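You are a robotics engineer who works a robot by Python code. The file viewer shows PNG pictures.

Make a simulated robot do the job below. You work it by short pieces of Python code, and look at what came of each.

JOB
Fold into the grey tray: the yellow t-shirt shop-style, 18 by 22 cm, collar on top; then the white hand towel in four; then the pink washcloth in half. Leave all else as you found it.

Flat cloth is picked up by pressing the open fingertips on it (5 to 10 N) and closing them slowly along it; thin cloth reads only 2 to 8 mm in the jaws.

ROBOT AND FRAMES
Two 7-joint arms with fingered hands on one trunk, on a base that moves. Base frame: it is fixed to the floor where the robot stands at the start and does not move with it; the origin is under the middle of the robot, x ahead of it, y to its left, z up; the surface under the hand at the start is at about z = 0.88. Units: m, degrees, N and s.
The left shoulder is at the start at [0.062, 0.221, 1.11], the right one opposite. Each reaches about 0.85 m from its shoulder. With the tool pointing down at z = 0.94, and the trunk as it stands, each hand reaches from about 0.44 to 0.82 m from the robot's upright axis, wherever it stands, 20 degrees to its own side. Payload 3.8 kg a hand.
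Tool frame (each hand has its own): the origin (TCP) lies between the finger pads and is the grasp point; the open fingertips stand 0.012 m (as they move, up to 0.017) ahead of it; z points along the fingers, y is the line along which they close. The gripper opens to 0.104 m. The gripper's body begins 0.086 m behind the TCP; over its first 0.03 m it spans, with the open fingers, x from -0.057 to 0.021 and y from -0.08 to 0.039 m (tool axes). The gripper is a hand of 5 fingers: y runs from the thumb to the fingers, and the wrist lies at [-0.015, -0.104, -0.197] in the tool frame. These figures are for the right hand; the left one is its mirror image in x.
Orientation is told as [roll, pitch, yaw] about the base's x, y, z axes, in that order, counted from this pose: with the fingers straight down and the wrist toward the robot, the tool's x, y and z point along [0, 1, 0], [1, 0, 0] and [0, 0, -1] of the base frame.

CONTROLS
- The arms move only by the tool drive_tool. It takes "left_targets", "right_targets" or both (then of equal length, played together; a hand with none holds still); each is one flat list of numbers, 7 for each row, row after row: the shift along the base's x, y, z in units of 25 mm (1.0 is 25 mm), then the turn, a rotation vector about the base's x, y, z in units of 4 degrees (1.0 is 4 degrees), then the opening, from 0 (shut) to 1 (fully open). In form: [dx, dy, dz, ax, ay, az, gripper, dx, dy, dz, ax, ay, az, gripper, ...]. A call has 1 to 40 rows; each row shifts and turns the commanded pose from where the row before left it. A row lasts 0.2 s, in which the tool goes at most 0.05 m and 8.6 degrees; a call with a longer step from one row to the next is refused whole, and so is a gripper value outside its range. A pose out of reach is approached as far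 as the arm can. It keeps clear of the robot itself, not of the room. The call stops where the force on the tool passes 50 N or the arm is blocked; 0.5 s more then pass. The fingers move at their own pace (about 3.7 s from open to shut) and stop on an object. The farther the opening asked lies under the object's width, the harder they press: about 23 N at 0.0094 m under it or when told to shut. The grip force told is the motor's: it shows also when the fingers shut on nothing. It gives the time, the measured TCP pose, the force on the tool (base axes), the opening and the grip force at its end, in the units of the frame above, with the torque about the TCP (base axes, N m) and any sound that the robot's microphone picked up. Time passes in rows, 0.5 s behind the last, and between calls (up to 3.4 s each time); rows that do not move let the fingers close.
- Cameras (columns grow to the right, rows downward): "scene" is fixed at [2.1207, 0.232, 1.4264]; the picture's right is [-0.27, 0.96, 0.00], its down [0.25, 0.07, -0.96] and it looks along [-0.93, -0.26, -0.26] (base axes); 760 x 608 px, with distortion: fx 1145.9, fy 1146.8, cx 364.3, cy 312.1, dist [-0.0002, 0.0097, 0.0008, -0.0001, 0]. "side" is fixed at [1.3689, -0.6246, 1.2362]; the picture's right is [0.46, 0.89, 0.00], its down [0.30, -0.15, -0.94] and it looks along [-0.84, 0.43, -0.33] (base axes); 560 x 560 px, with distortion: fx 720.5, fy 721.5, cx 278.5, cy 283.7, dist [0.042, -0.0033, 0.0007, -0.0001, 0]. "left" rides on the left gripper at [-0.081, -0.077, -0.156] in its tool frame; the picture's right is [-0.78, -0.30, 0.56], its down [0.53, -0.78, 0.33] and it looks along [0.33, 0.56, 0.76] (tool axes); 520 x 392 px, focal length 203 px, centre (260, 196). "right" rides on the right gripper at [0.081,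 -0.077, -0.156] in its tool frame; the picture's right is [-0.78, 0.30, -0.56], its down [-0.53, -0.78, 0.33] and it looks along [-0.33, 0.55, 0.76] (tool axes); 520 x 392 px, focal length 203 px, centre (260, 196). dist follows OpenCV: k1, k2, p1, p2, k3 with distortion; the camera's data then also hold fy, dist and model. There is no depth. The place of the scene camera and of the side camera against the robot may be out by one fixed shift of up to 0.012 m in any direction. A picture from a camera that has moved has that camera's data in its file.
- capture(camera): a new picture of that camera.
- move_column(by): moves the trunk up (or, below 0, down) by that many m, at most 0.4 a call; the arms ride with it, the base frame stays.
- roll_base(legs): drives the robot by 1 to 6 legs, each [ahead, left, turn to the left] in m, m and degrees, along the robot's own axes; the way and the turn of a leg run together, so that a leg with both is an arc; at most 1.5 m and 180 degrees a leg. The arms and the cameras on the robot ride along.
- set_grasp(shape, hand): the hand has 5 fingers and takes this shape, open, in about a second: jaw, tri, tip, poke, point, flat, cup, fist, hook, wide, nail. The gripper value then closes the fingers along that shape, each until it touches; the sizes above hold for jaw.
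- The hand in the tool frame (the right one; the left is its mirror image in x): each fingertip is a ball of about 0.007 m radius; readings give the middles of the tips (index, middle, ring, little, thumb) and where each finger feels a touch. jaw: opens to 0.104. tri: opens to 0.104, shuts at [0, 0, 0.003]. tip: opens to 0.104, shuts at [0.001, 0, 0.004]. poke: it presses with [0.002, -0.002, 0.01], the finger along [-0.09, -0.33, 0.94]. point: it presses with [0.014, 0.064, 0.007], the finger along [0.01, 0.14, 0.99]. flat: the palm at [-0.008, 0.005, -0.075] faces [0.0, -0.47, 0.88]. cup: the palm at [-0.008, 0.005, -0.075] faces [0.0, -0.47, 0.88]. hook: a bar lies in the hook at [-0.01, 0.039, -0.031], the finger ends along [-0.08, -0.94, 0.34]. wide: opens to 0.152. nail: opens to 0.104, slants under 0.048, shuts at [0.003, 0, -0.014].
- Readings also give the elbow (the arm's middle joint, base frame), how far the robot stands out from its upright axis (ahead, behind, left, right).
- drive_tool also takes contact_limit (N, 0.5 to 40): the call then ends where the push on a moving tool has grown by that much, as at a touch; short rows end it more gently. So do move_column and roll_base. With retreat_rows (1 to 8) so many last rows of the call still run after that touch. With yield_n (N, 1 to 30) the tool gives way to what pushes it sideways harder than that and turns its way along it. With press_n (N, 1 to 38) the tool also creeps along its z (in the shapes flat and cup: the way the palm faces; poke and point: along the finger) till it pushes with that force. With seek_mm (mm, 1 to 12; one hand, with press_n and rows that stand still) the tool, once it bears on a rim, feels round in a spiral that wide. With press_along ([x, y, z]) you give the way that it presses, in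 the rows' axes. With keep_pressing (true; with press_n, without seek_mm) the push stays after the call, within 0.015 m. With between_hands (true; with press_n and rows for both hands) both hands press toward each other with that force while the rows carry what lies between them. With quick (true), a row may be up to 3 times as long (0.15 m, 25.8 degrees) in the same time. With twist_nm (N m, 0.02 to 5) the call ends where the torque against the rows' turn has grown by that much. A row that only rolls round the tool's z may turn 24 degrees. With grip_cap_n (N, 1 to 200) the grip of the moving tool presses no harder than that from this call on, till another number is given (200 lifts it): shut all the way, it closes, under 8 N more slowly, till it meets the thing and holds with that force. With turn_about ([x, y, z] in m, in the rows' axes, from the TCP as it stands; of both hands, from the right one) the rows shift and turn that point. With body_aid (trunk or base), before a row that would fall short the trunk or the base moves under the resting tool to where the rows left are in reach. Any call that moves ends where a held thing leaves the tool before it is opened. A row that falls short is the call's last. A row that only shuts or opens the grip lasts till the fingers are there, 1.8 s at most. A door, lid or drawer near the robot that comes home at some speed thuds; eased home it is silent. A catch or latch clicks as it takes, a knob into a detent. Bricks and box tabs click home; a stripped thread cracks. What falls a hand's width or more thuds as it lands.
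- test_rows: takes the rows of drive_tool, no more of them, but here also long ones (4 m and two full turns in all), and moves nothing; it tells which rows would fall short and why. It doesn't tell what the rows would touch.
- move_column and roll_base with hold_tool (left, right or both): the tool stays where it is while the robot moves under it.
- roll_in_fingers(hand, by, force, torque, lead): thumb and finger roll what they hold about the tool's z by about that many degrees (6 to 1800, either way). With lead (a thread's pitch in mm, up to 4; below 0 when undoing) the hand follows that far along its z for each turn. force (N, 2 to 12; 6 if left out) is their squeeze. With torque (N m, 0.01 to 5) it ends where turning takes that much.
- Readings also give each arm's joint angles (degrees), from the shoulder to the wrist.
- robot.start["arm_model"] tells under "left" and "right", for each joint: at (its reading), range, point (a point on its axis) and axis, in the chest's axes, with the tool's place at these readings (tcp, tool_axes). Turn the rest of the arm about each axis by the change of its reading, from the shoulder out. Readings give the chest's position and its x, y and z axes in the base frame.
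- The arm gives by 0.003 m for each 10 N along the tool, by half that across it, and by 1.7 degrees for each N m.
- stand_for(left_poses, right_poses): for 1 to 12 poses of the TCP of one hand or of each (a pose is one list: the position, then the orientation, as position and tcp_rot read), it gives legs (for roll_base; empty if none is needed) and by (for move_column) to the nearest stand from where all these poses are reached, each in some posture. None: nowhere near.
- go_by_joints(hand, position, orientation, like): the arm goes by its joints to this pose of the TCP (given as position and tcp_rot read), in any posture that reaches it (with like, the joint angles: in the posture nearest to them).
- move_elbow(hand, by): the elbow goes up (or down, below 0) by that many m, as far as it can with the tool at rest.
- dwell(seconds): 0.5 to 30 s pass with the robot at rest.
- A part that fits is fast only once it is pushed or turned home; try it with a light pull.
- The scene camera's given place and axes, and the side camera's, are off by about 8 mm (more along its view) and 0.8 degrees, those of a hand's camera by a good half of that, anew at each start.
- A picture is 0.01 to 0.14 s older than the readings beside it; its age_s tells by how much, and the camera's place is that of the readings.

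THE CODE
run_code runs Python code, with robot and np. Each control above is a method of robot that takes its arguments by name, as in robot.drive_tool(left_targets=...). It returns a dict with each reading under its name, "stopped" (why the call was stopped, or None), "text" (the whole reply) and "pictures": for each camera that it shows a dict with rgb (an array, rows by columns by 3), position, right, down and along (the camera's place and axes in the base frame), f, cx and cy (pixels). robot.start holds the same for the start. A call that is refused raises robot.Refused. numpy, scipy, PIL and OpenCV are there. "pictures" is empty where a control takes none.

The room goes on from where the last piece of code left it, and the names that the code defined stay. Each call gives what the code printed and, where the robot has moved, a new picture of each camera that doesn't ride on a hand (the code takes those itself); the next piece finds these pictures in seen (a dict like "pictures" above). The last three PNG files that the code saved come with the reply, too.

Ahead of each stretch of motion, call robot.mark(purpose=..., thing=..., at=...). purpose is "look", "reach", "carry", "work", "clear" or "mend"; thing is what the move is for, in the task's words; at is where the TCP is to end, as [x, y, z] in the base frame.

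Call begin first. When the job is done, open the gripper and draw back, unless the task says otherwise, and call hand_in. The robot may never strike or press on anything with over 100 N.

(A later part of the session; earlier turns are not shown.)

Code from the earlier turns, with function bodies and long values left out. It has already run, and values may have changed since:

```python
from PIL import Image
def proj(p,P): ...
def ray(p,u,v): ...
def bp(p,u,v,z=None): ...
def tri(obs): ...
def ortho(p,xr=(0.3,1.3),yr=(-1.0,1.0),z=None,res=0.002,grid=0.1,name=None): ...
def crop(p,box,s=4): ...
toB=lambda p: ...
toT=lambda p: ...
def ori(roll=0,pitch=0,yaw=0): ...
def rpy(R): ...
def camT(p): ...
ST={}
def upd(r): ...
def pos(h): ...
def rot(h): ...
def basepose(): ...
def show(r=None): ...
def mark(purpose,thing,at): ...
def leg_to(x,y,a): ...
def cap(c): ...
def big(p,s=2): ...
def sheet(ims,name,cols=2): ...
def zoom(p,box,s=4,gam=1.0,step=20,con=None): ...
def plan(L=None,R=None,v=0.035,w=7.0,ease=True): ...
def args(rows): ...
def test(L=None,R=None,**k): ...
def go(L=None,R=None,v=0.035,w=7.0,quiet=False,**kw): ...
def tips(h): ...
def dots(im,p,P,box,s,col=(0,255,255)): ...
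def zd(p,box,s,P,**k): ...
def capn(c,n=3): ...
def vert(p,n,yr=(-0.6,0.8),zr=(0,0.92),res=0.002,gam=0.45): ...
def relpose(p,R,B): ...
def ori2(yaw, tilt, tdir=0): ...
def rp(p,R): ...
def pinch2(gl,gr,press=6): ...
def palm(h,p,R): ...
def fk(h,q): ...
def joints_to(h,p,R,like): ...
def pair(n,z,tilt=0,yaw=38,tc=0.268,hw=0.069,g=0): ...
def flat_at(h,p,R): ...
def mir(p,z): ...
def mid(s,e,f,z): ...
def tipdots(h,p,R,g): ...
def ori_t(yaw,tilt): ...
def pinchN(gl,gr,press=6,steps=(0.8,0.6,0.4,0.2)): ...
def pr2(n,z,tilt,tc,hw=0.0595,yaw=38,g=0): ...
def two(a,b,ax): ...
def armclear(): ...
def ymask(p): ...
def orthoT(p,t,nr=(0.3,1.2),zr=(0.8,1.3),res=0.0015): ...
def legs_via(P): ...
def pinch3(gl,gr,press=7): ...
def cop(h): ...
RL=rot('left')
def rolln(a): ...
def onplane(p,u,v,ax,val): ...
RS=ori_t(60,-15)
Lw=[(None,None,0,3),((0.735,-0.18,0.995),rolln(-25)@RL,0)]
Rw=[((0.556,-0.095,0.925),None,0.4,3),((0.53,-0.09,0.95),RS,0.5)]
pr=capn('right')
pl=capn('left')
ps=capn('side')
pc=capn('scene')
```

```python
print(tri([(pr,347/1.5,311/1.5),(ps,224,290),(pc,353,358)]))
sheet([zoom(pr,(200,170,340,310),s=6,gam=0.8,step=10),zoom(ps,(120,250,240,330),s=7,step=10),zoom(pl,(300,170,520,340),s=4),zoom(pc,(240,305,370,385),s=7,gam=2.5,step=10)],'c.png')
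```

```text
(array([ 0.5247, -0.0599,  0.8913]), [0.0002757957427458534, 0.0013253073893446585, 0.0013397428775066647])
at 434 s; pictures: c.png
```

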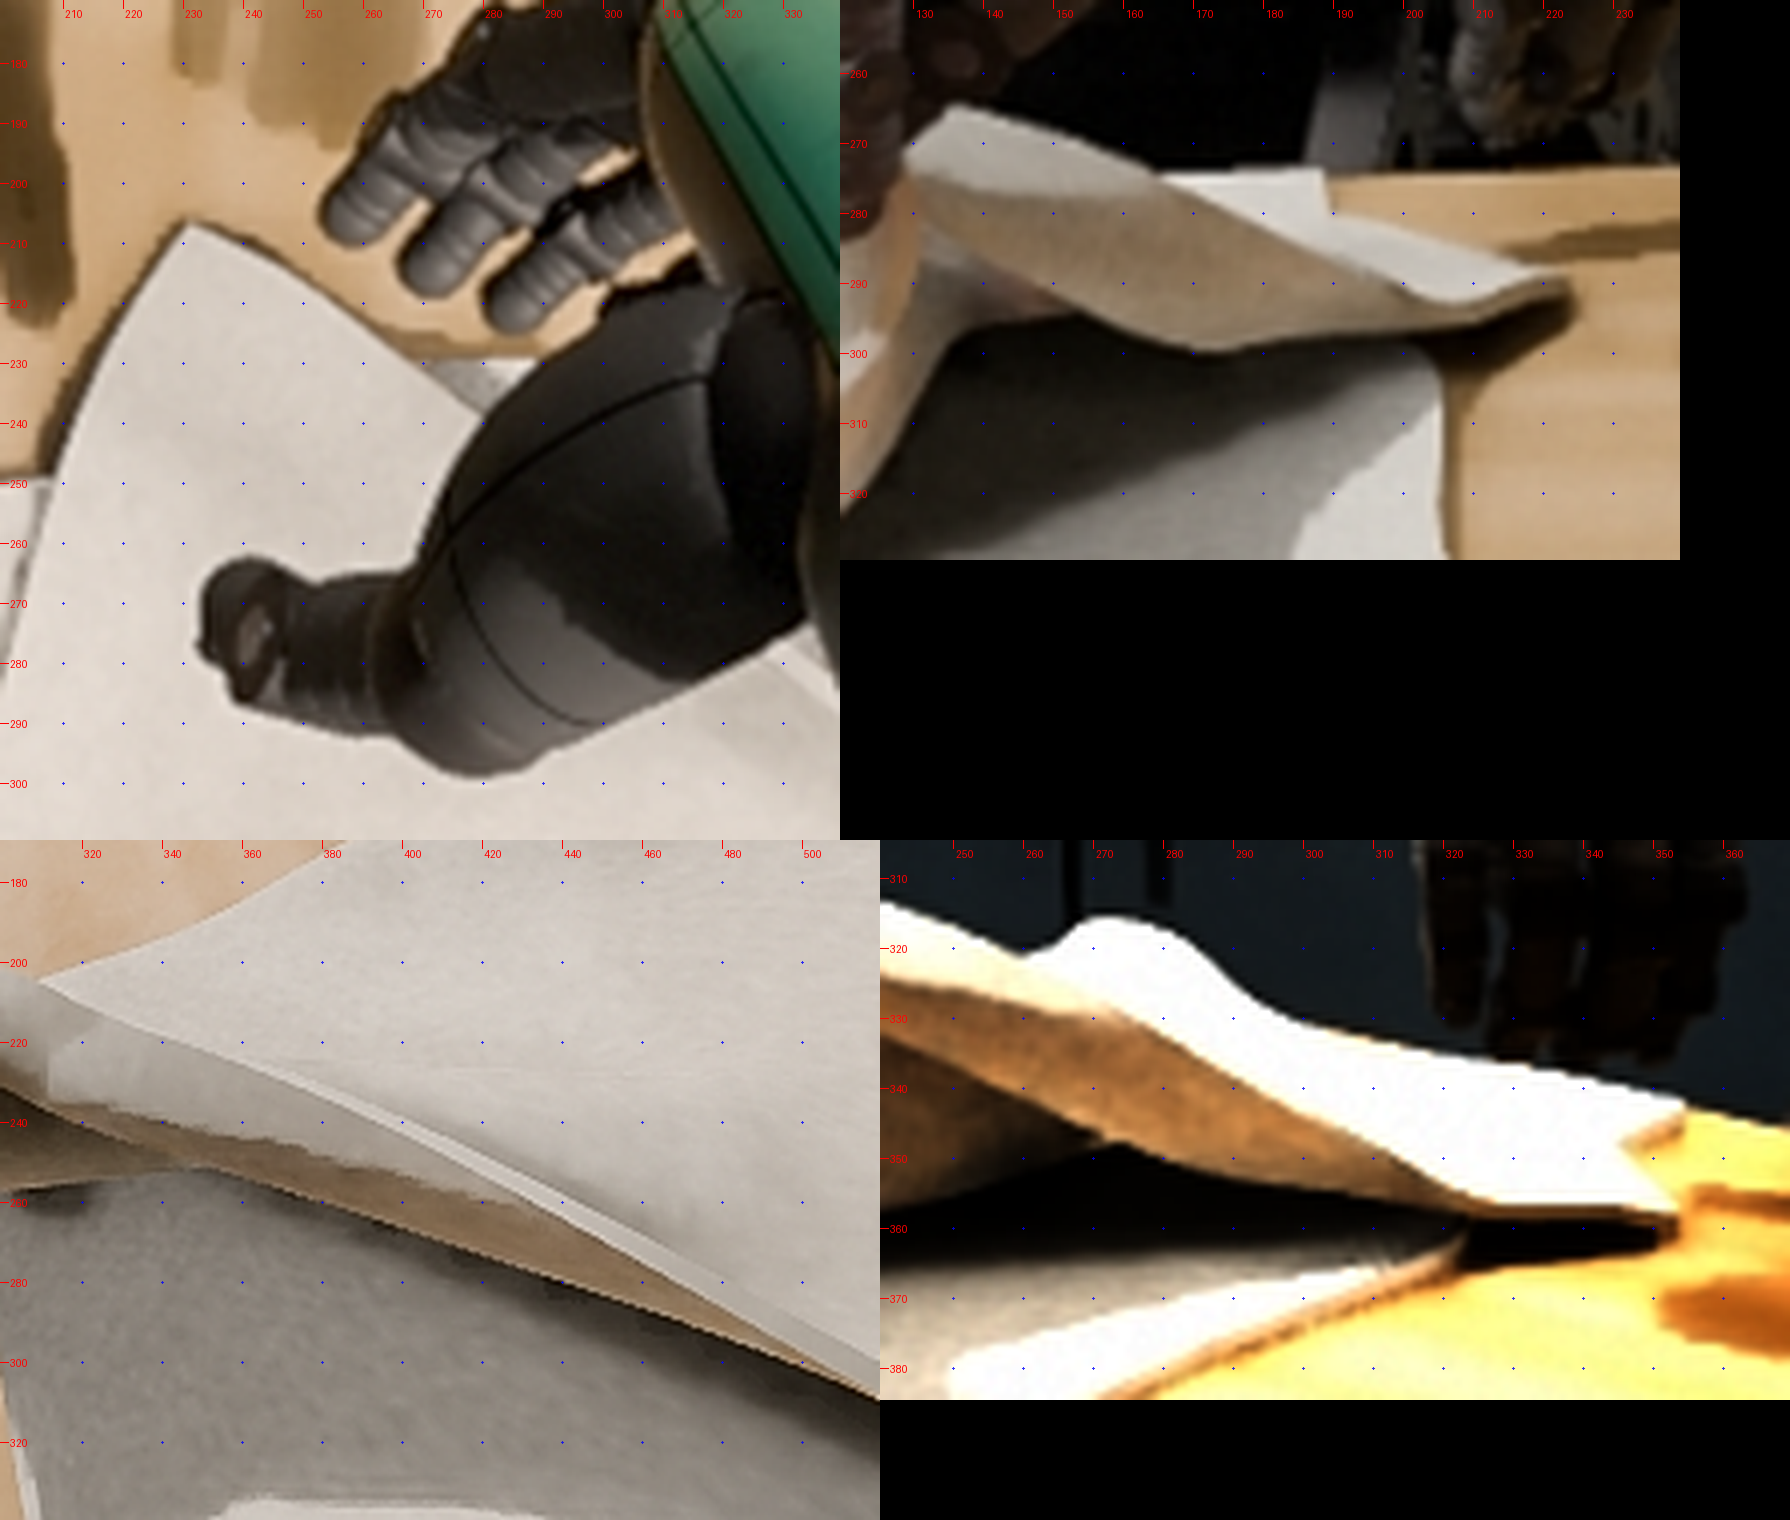

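```python
def dens(P,k=30):
    P=np.array(P,float); return np.concatenate([np.linspace(P[i],P[i+1],k) for i in range(len(P)-1)])
def match(p1,pts,p2,curve):
    C=dens(curve); out=[]
    for u,v in pts:
        best=min((tri([(p1,u,v),(p2,a,b)]) for a,b in C),key=lambda x:x[1][0]); out.append(np.r_[best[0],best[1][0]])
    return np.array(out).round(4)
sidec=[(223,289.5),(216,290.5),(208,293),(200,291),(190,286.5),(180,281.5),(165,274.5),(150,269),(136,264.5)]
scenec=[(353,358),(340,357),(324,356),(312,349),(300,343.5),(288,337),(275,330),(260,322),(240,312)]
rc=[(231,207),(245,212.5),(256,220),(268,229),(280,238.5)]
print(match(pr,rc,ps,sidec)); print(match(pr,rc,pc,scenec))
lc=[(519,302),(480,280),(440,258),(400,239),(360,224)]
print(match(pl,lc,ps,sidec)); print(match(pl,lc,pc,scenec))
print(tips('right').round(4))
print([bp(pr,u/1.5,v/1.5,0.885).round(3) for u,v in[(245,380),(308,375),(422,345)]])
```

```text
[[ 0.5245 -0.0604  0.8907  0.0007]
 [ 0.5403 -0.0662  0.8958  0.    ]
 [ 0.5533 -0.0752  0.8989  0.    ]
 [ 0.5676 -0.0862  0.9025  0.    ]
 [ 0.5791 -0.0976  0.9108  0.0001]]
[[ 0.5239 -0.0599  0.8925  0.    ]
 [ 0.54   -0.0663  0.8965  0.    ]
 [ 0.5532 -0.0752  0.8992  0.    ]
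 [ 0.5674 -0.0861  0.9029  0.0001]
 [ 0.5778 -0.0973  0.9128  0.    ]]
[[ 0.5983 -0.1163  0.9279  0.    ]
 [ 0.6084 -0.1273  0.9376  0.0001]
 [ 0.6204 -0.1403  0.9488  0.0002]
 [ 0.6354 -0.1545  0.9602  0.0001]
 [ 0.6546 -0.1691  0.9724  0.0001]]
[[ 0.5986 -0.1161  0.9288  0.0001]
 [ 0.6083 -0.1275  0.9376  0.    ]
 [ 0.6204 -0.1409  0.9483  0.0001]
 [ 0.6356 -0.1545  0.9608  0.0003]
 [ 0.6544 -0.1672  0.9745  0.0001]]
[[ 0.5401 -0.0603  0.9356]
 [ 0.5547 -0.0698  0.9351]
 [ 0.5694 -0.0753  0.9384]
 [ 0.5853 -0.0792  0.95  ]
 [ 0.5136 -0.1196  0.9541]]
[array([ 0.454, -0.108,  0.885]), array([ 0.497, -0.108,  0.885]), array([ 0.599, -0.089,  0.885])]
at 434 s; pictures: none, as the robot has not moved
```

```python
RS=ori_t(50,-12)
mark('mend','white hand towel',(0.574,-0.1125,0.902))
r=go(R=[((0.574,-0.108,0.935),RS,0.5),((0.575,-0.111,0.905),RS,0.5,3)],v=0.025)
print(tips('right').round(4))
pr=capn('right');pl=capn('left');ps=capn('side');pc=capn('scene')
sheet([zoom(pr,(160,130,400,360),s=3.0,gam=0.7),Image.fromarray(pl['rgb']).resize((780,588)),zoom(ps,(120,240,260,330),s=5.5,step=10),zoom(pc,(240,295,380,385),s=5.5,gam=2,step=10)],'c.png')
```

```text
t 435.8 stopped None base [  0.086  -0.181 -14.6  ] chest [ 0.109 -0.186  1.12 ]
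left [ 0.7355 -0.1799  0.9939] [ -3.6 -24.6 -81.7] F [-1.1 -1.1 -0.1] w 0.0 g 23.6 q [85.5, 49.1, -63.7, 73.1, 125.6, -62.2, -54.1] elb [0.46 0.16 1.07]
right [ 0.575  -0.1111  0.9052] [ 0.1 12.1 49.7] F [ 0.1 -0.1  1.1] w 0.0504 g 0.0 q [101.1, -0.7, -89.7, 78.9, 83.9, -66.4, 16.6] elb [ 0.38 -0.45  1.12]
["right joints allow a turn about the tool's z of: [80.0, -60.0]", 'stops so far: 1']
[[ 0.5909 -0.0831  0.895 ]
 [ 0.6036 -0.0951  0.8944]
 [ 0.617  -0.1033  0.8979]
 [ 0.6315 -0.1105  0.9096]
 [ 0.5536 -0.1373  0.9102]]
at 436 s; pictures: scene, side, c.png
```

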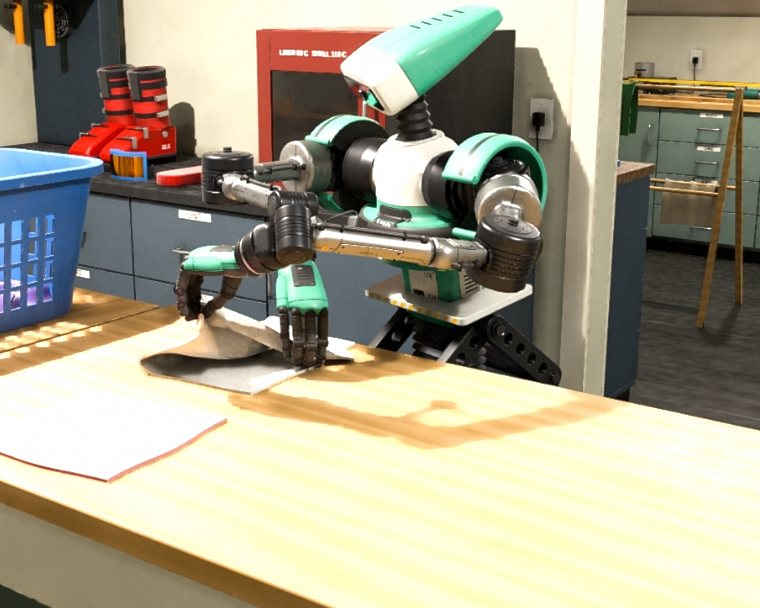

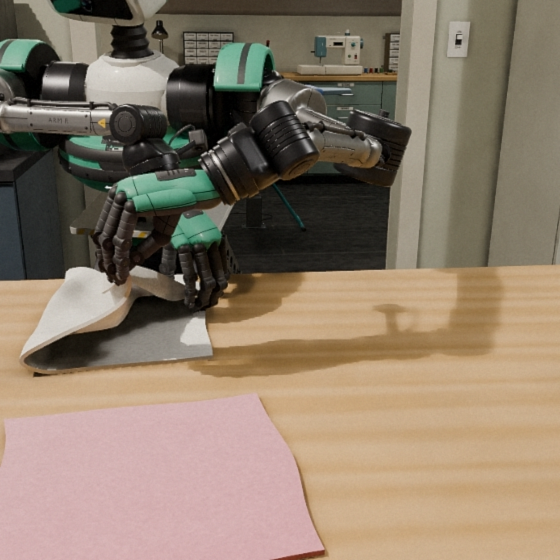

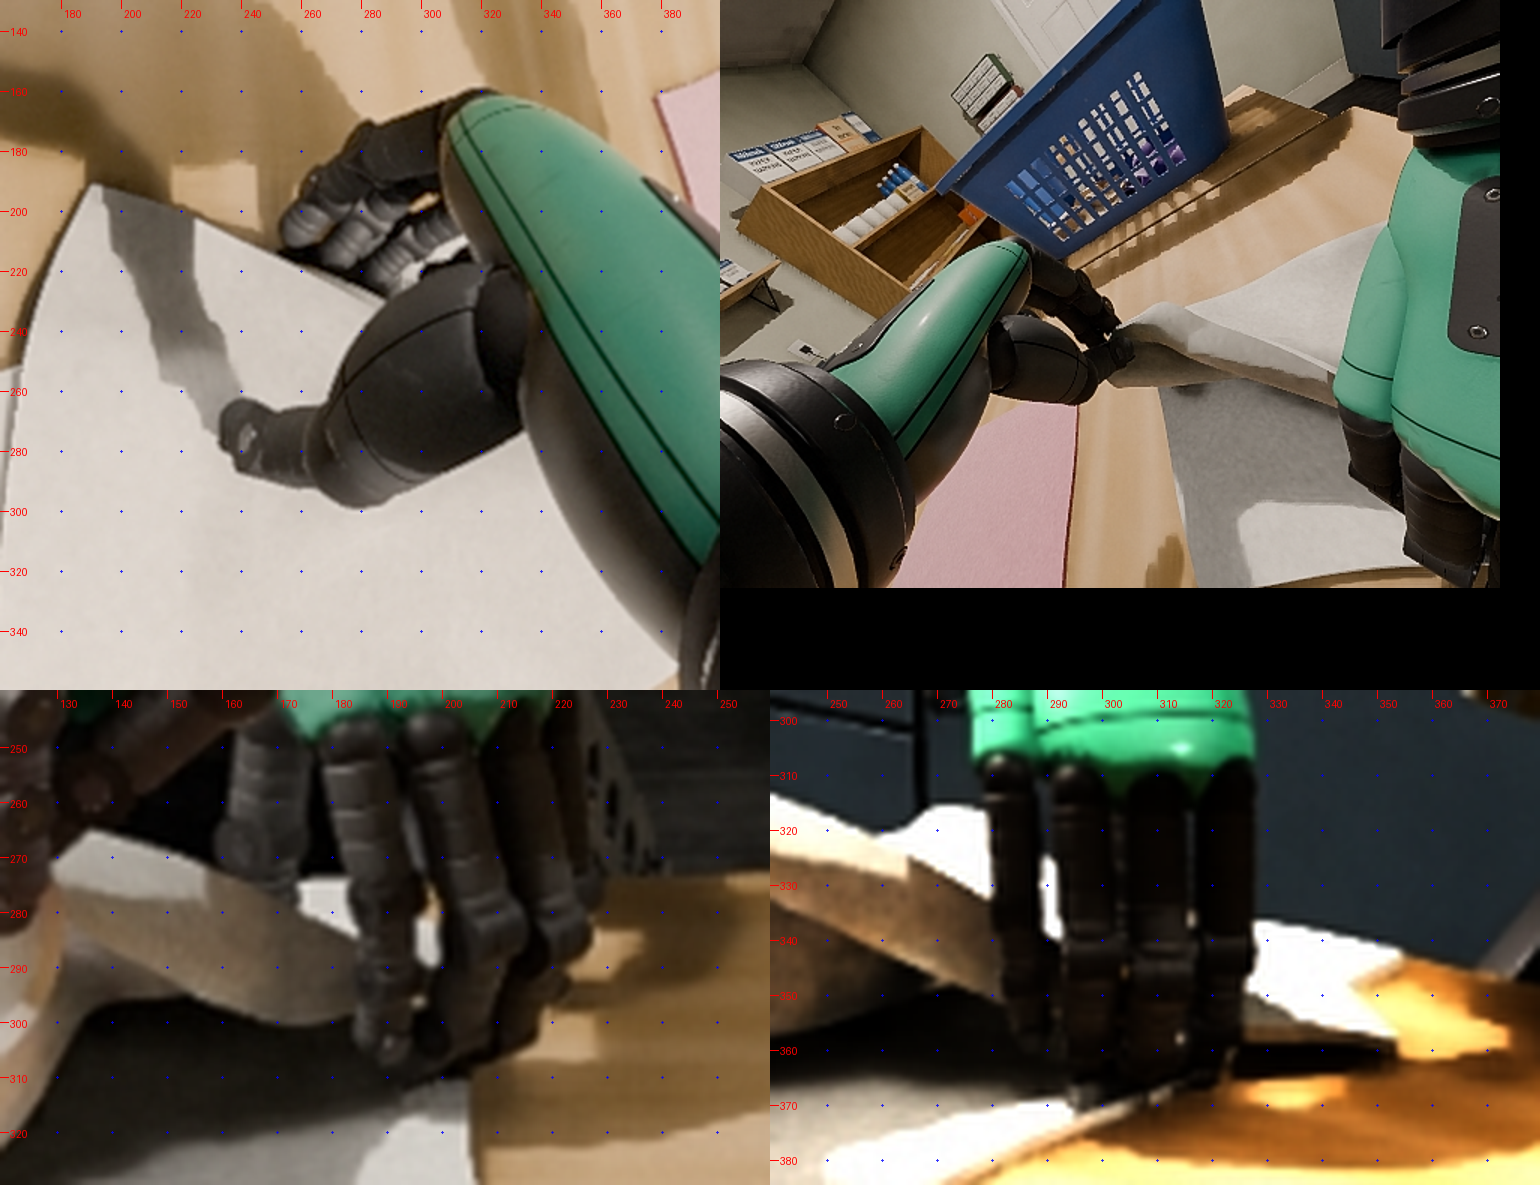

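```python
p=pos('right'); yv=np.array([np.cos(np.radians(50)),np.sin(np.radians(50)),0])
r=go(R=[(p-yv*0.002,None,0.0,1),(p-yv*0.004,None,0.0,1),(p-yv*0.005+[0,0,-0.001],None,0.0,2),(p-yv*0.005+[0,0,-0.003],None,0.0,3),(None,None,0.0,3)])
print(ST['right_fingertips'])
pr=capn('right');pl=capn('left');ps=capn('side');pc=capn('scene')
sheet([zoom(pr,(160,130,400,360),s=3.0,gam=0.7),Image.fromarray(pl['rgb']).resize((780,588)),zoom(ps,(120,240,260,330),s=5.5,step=10),zoom(pc,(240,295,380,385),s=5.5,gam=2,step=10)],'c.png')
```

```text
t 438.5 stopped None base [  0.086  -0.181 -14.6  ] chest [ 0.109 -0.186  1.12 ]
left [ 0.7352 -0.1799  0.9938] [ -3.5 -24.6 -81.7] F [-1.7 -0.9 -0.6] w 0.0 g 23.1 q [85.5, 49.1, -63.7, 73.1, 125.6, -62.2, -54.1] elb [0.46 0.16 1.07]
right [ 0.5721 -0.115   0.9026] [ 0.1 12.1 49.7] F [ 0.5 -0.2  1.8] w 0.0 g 23.3 q [100.9, 0.2, -89.9, 80.3, 83.5, -66.3, 17.1] elb [ 0.38 -0.46  1.12]
['left_mean force: [-1.58, -0.58, -0.24]', 'right_mean force: [0.32, -0.35, 1.28]', "right joints allow a turn about the tool's z of: [80.0, -60.0]", 'stops so far: 1']
[[0.0063, 0.0055, 0.0053], [-0.0124, 0.0054, 0.0059], [-0.027, -0.0006, 0.0008], [-0.043, 0.0008, -0.0113], [0.0001, -0.0083, 0.005]]
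at 439 s; pictures: scene, side, c.png
```

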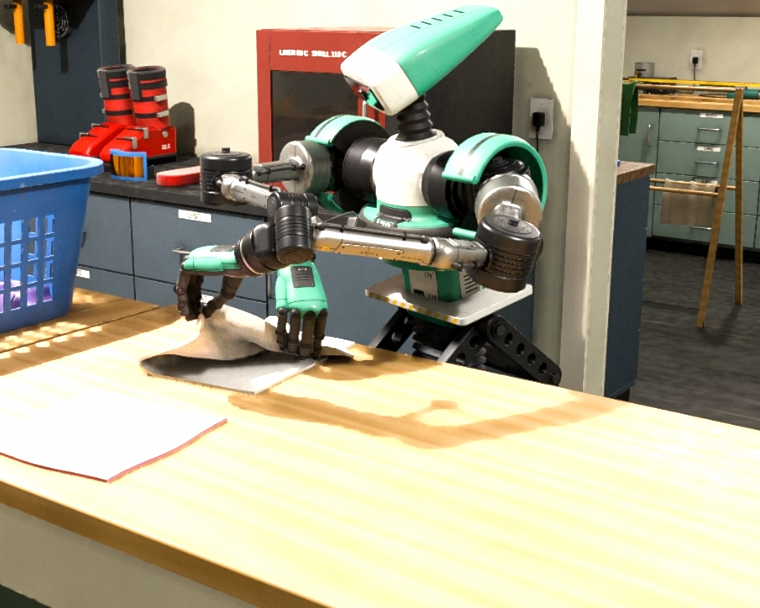

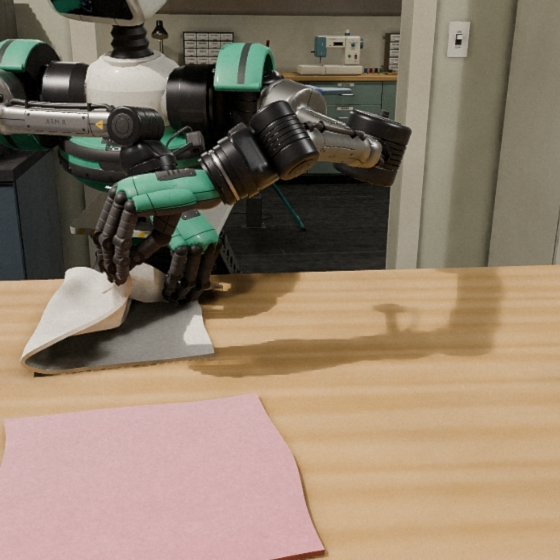

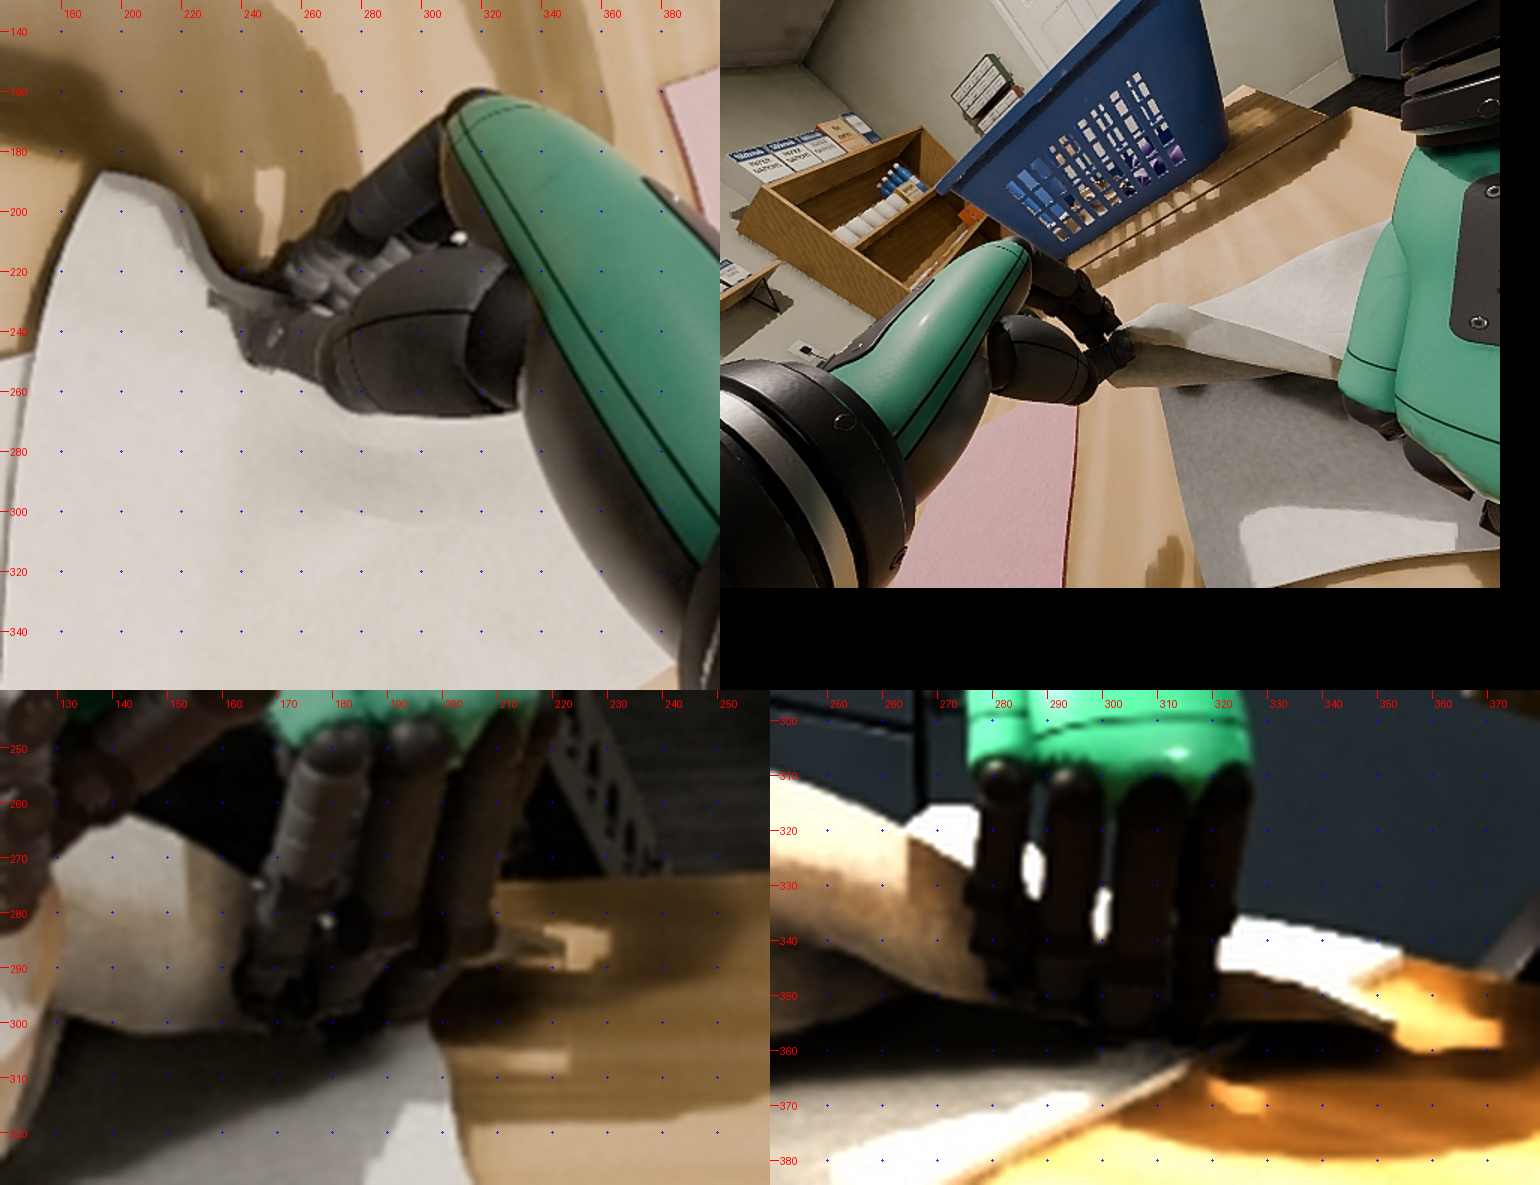

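```python
Rl=rot('left')
Lw=[((0.736,-0.19,1.0),Rl,0),((0.737,-0.235,1.02),Rl,0),((0.738,-0.275,1.03),Rl,0)]
Rw=[((0.565,-0.15,0.975),ori_t(58,-12),0),((0.55,-0.24,1.04),ori_t(72,-12),0),((0.542,-0.315,1.06),ori_t(82,-12),0)]
L4=[((0.736,-0.21,1.005),rolln(-30)@RL,0),((0.733,-0.158,0.94),rolln(-40)@RL,0)]
R4=[((0.535,-0.22,1.025),ori_t(85,-20),0),((0.53,-0.155,0.945),ori_t(85,-25),0)]
test(L=Lw+L4+[(None,None,0)],R=Rw+R4+[((0.529,-0.135,0.91),ori_t(85,-25),0)])
```

```text
18 rows: every row is in reach
left fingertips at the last pose, as now bent (base frame): [[0.621, -0.417, 0.947], [0.636, -0.415, 0.937], [0.657, -0.414, 0.938], [0.674, -0.412, 0.948], [0.623, -0.401, 0.938]]
right fingertips at the last pose, as now bent (base frame): [[0.443, -0.306, 0.902], [0.46, -0.315, 0.903], [0.472, -0.324, 0.909], [0.489, -0.325, 0.92], [0.443, -0.32, 0.908]]
at 439 s; pictures: scene, side
```

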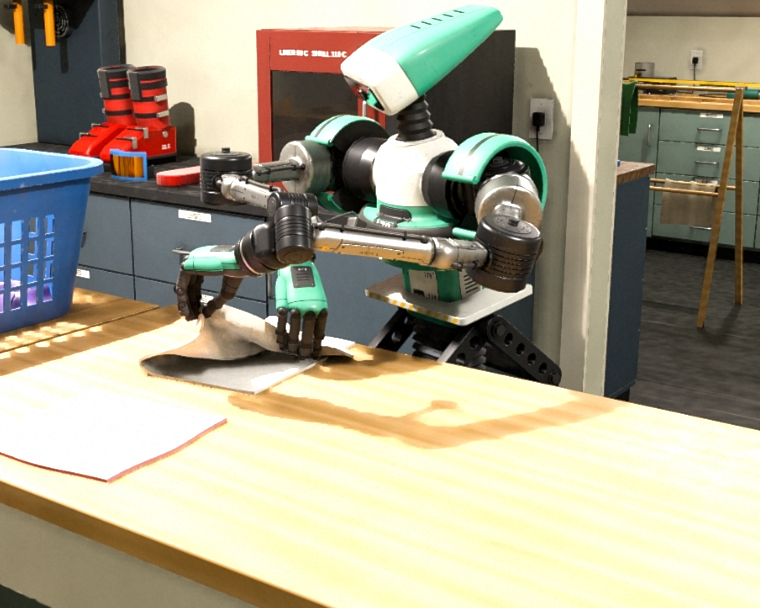

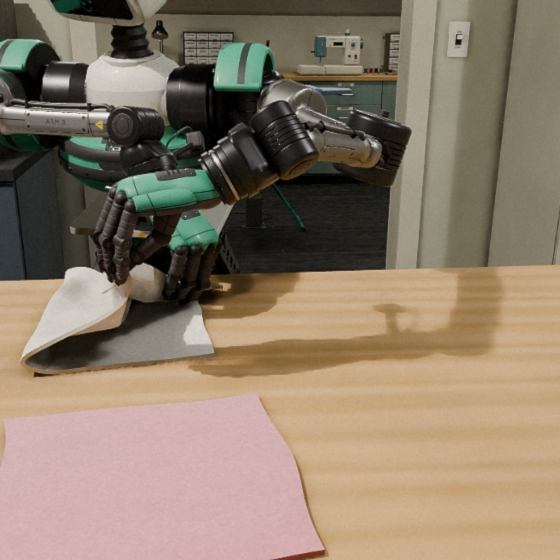

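```python
mark('mend','white hand towel',Rw[-1][0])
r=go(L=Lw,R=Rw,v=0.028)
pr=capn('right');pl=capn('left');ps=capn('side');pc=capn('scene')
sheet([Image.fromarray(pr['rgb']).resize((780,588)),Image.fromarray(pl['rgb']).resize((780,588)),zoom(ps,(0,170,240,390),s=3.2),zoom(pc,(120,220,370,410),s=3.2,gam=1.5)],'c.png')
```

```text
t 441.3 stopped None base [  0.086  -0.181 -14.6  ] chest [ 0.109 -0.186  1.12 ]
left [ 0.7376 -0.2763  1.031 ] [ -3.7 -24.5 -81.7] F [-2.5 -2.   0.4] w 0.0 g 22.8 q [92.5, 36.0, -66.8, 66.9, 120.2, -59.2, -45.6] elb [0.49 0.1  1.09]
right [ 0.5425 -0.3155  1.0592] [-0.1 11.8 82.2] F [ 2.3  0.  -0.4] w 0.0 g 23.6 q [105.9, 27.4, -70.8, 88.5, 108.5, -90.5, -31.5] elb [ 0.32 -0.58  1.15]
["left joints allow a turn about the tool's z of: [40.0, -170.0]", "right joints allow a turn about the tool's z of: [210.0, -70.0]", 'stops so far: 1']
at 443 s; pictures: scene, side, c.png
```

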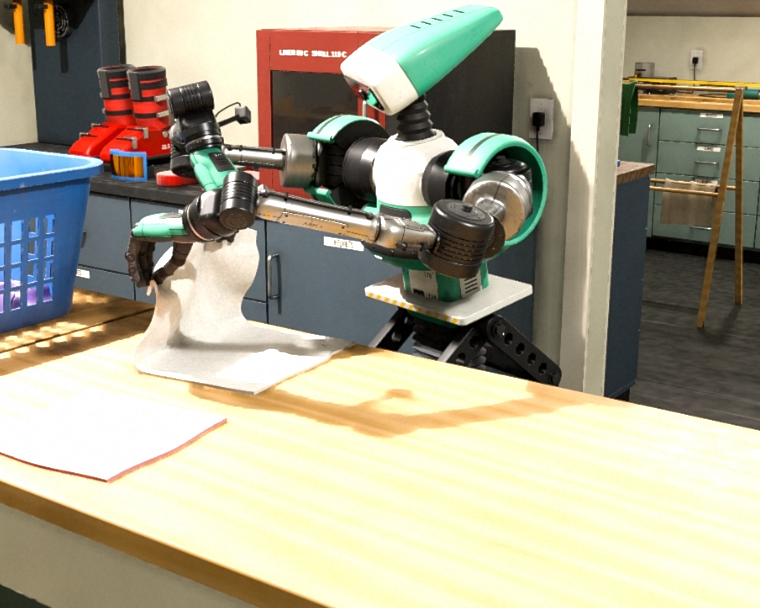

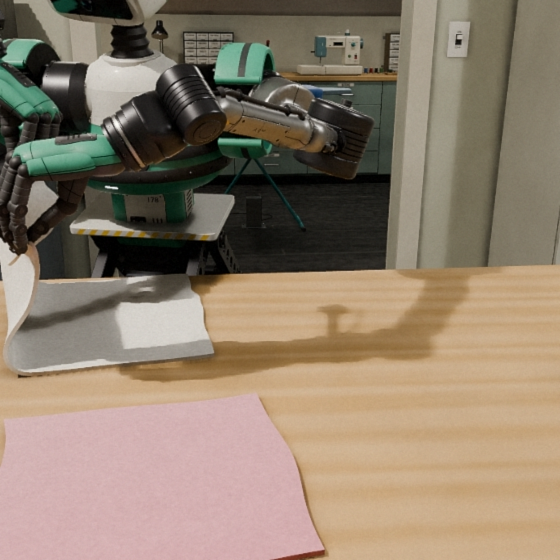

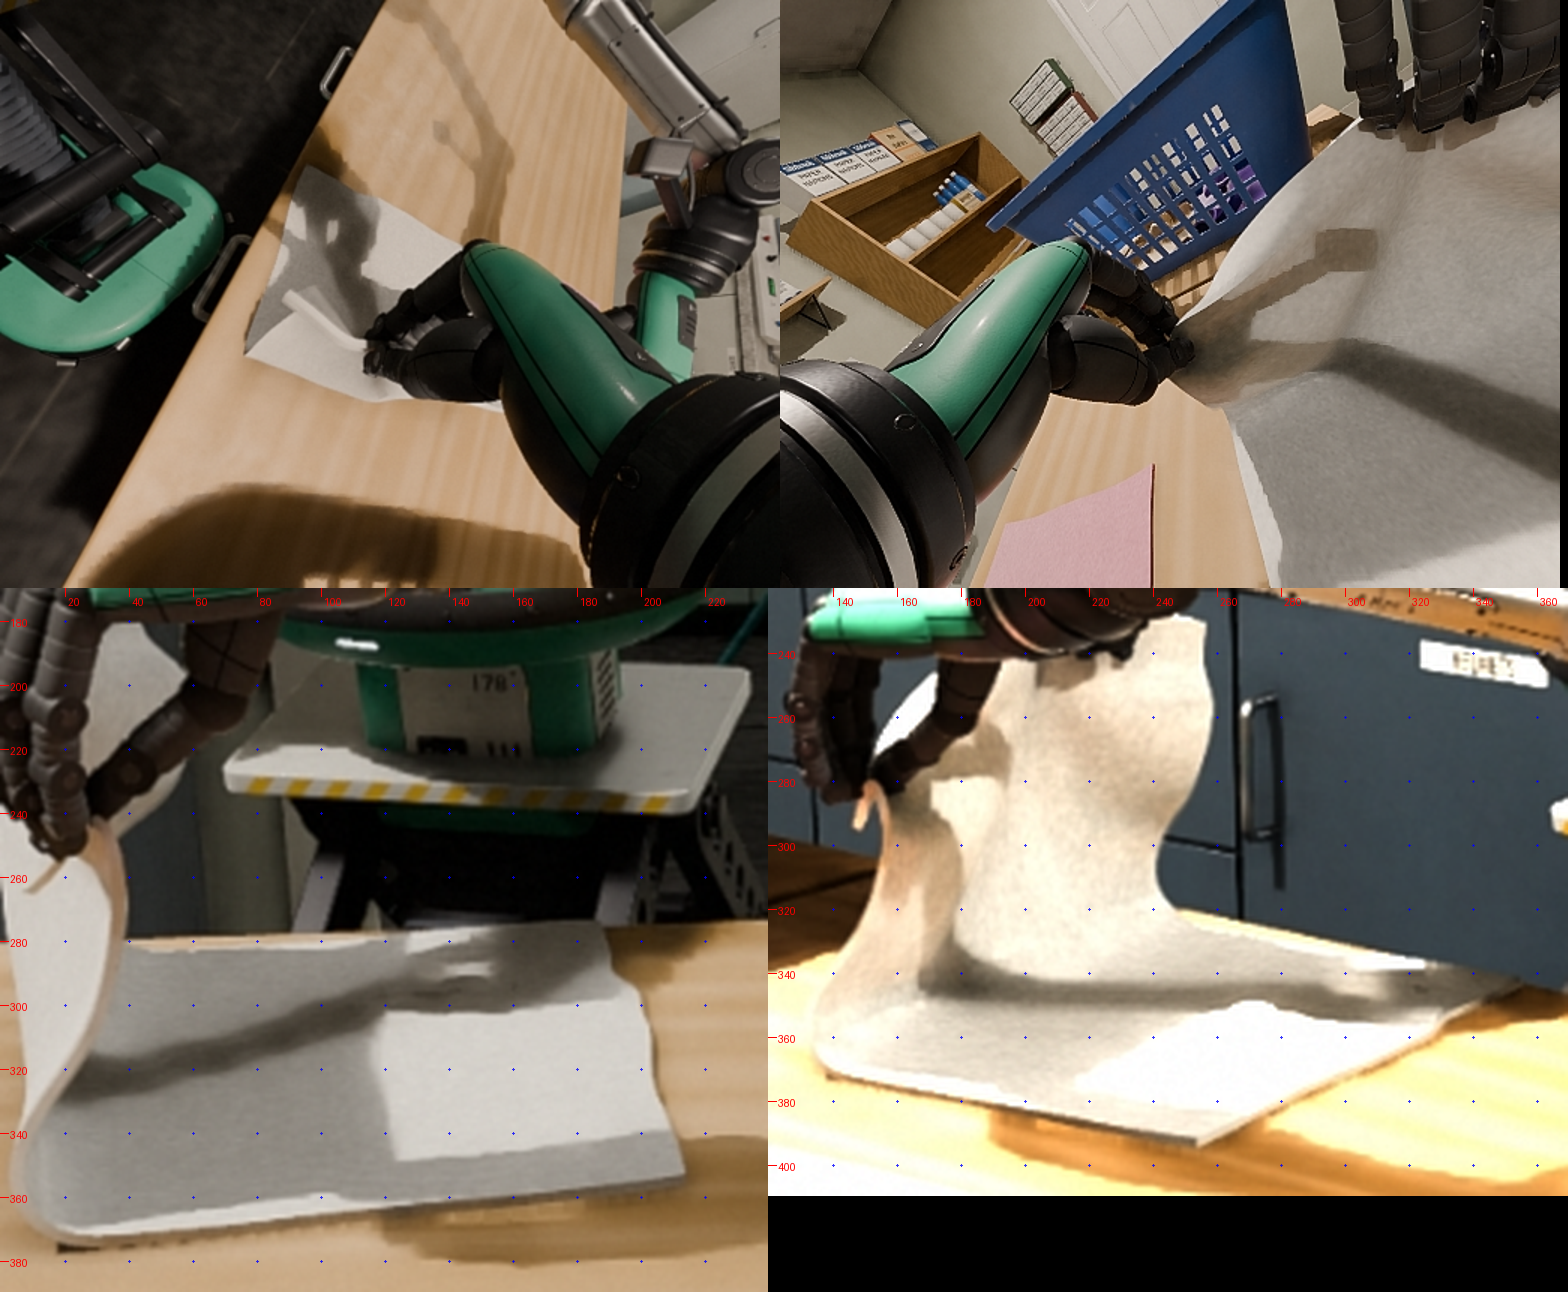

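```python
print('nearleft',tri([(pr,306/1.5,165/1.5),(ps,188,274),(pc,355,343)]))
print('farleft',tri([(ps,213,353),(pc,254,392)]),bp(ps,213,353,0.886),bp(pc,254,392,0.886))
print('near fold',bp(pr,244/1.5,354/1.5,0.895))
a=ortho(pr,(0.42,0.80),(-0.36,-0.02),z=0.885,res=0.0006,grid=0.05)
b=ortho(ps,(0.42,0.80),(-0.36,-0.02),z=0.885,res=0.0006,grid=0.05)
c=ortho(pl,(0.42,0.80),(-0.36,-0.02),z=0.885,res=0.0006,grid=0.05)
sheet([a,b,c],'c.png',3)
```

```text
nearleft (array([ 0.4518, -0.1104,  0.8913]), [0.0010845835860508394, 0.0008583464473781382, 0.0009460620758864162])
farleft (array([ 0.7322, -0.0834,  0.8878]), [0.001225446705924414, 0.0012254467059244663]) [ 0.7311 -0.0834  0.886 ] [ 0.7253 -0.0892  0.886 ]
near fold [ 0.4804 -0.3384  0.895 ]
at 443 s; pictures: c.png
```

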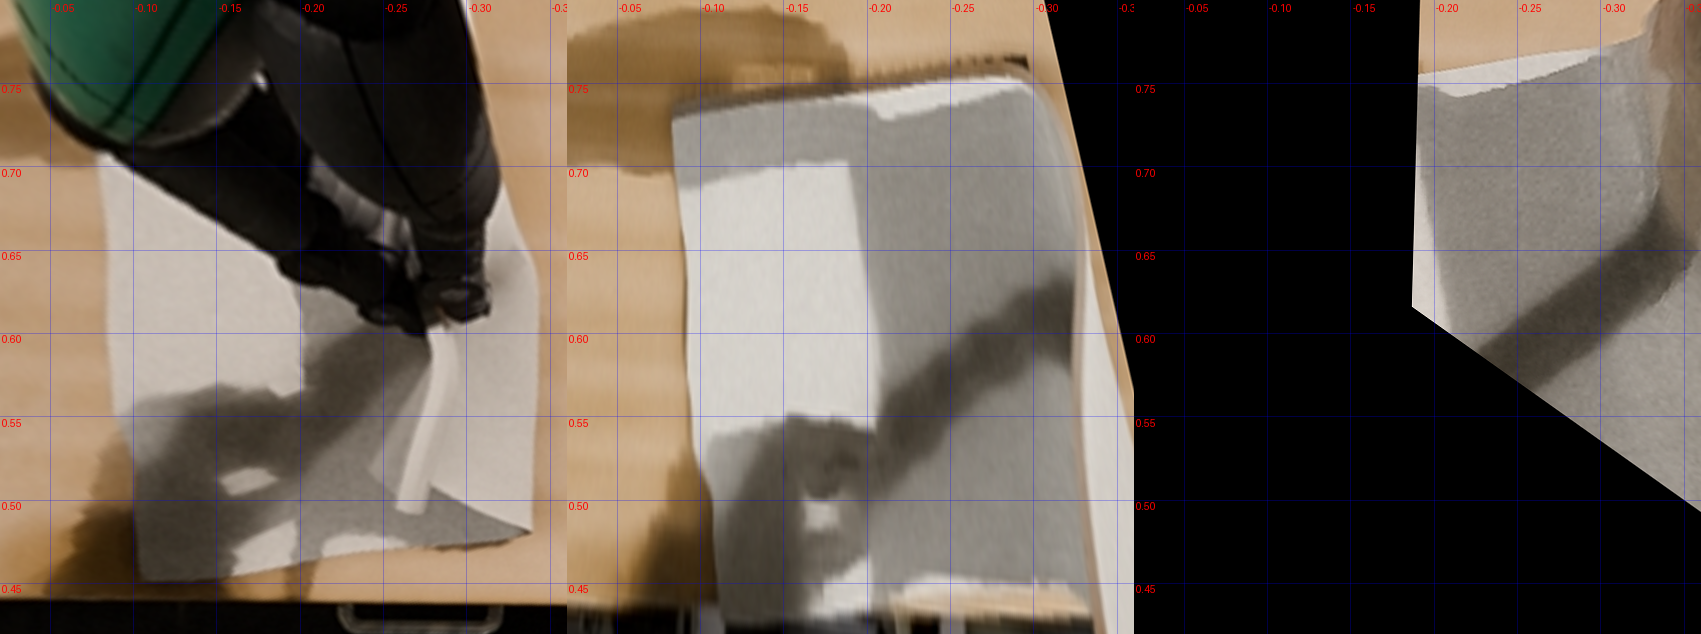

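```python
L4=[((0.727,-0.208,1.005),rolln(-30)@RL,0),((0.72,-0.16,0.955),rolln(-38)@RL,0),((0.719,-0.148,0.935),rolln(-40)@RL,0)]
R4=[((0.535,-0.225,1.025),ori_t(88,-20),0),((0.528,-0.162,0.955),ori_t(90,-25),0),((0.525,-0.14,0.92),ori_t(90,-25),0)]
test(L=L4,R=R4)
mark('work','white hand towel',R4[-1][0])
r=go(L=L4,R=R4,v=0.022)
pr=capn('right');pl=capn('left');ps=capn('side');pc=capn('scene')
sheet([ortho(pr,(0.42,0.80),(-0.36,-0.02),z=0.888,res=0.0006,grid=0.05),Image.fromarray(pl['rgb']).resize((780,588)),zoom(ps,(0,200,240,390),s=3.2),zoom(pc,(120,250,370,410),s=3.2,gam=1.5)],'c.png')
```

```text
8 rows: every row is in reach
left fingertips at the last pose, as now bent (base frame): [[0.612, -0.402, 0.94], [0.627, -0.399, 0.931], [0.648, -0.399, 0.932], [0.665, -0.397, 0.941], [0.614, -0.386, 0.931]]
right fingertips at the last pose, as now bent (base frame): [[0.436, -0.309, 0.913], [0.453, -0.319, 0.916], [0.467, -0.325, 0.919], [0.485, -0.324, 0.931], [0.438, -0.321, 0.919]]
t 445.6 stopped None base [  0.086  -0.181 -14.6  ] chest [ 0.11  -0.186  1.119]
left [ 0.7193 -0.1473  0.9347] [ -6.4 -39.2 -80. ] F [-1.3 -2.  -0.2] w 0.0 g 23.0 q [66.3, 55.4, -54.8, 75.8, 143.6, -57.6, -74.6] elb [0.42 0.2  1.02]
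right [ 0.5254 -0.139   0.9201] [-0.3 25.  89.6] F [ 0.3 -1.1  0.7] w 0.0 g 23.1 q [102.6, -3.2, -87.2, 78.3, 96.1, -81.9, -23.2] elb [ 0.38 -0.44  1.12]
["left joints allow a turn about the tool's z of: [80.0, -40.0]", "right joints allow a turn about the tool's z of: [120.0, -40.0]", 'stops so far: 1']
at 446 s; pictures: scene, side, c.png
```

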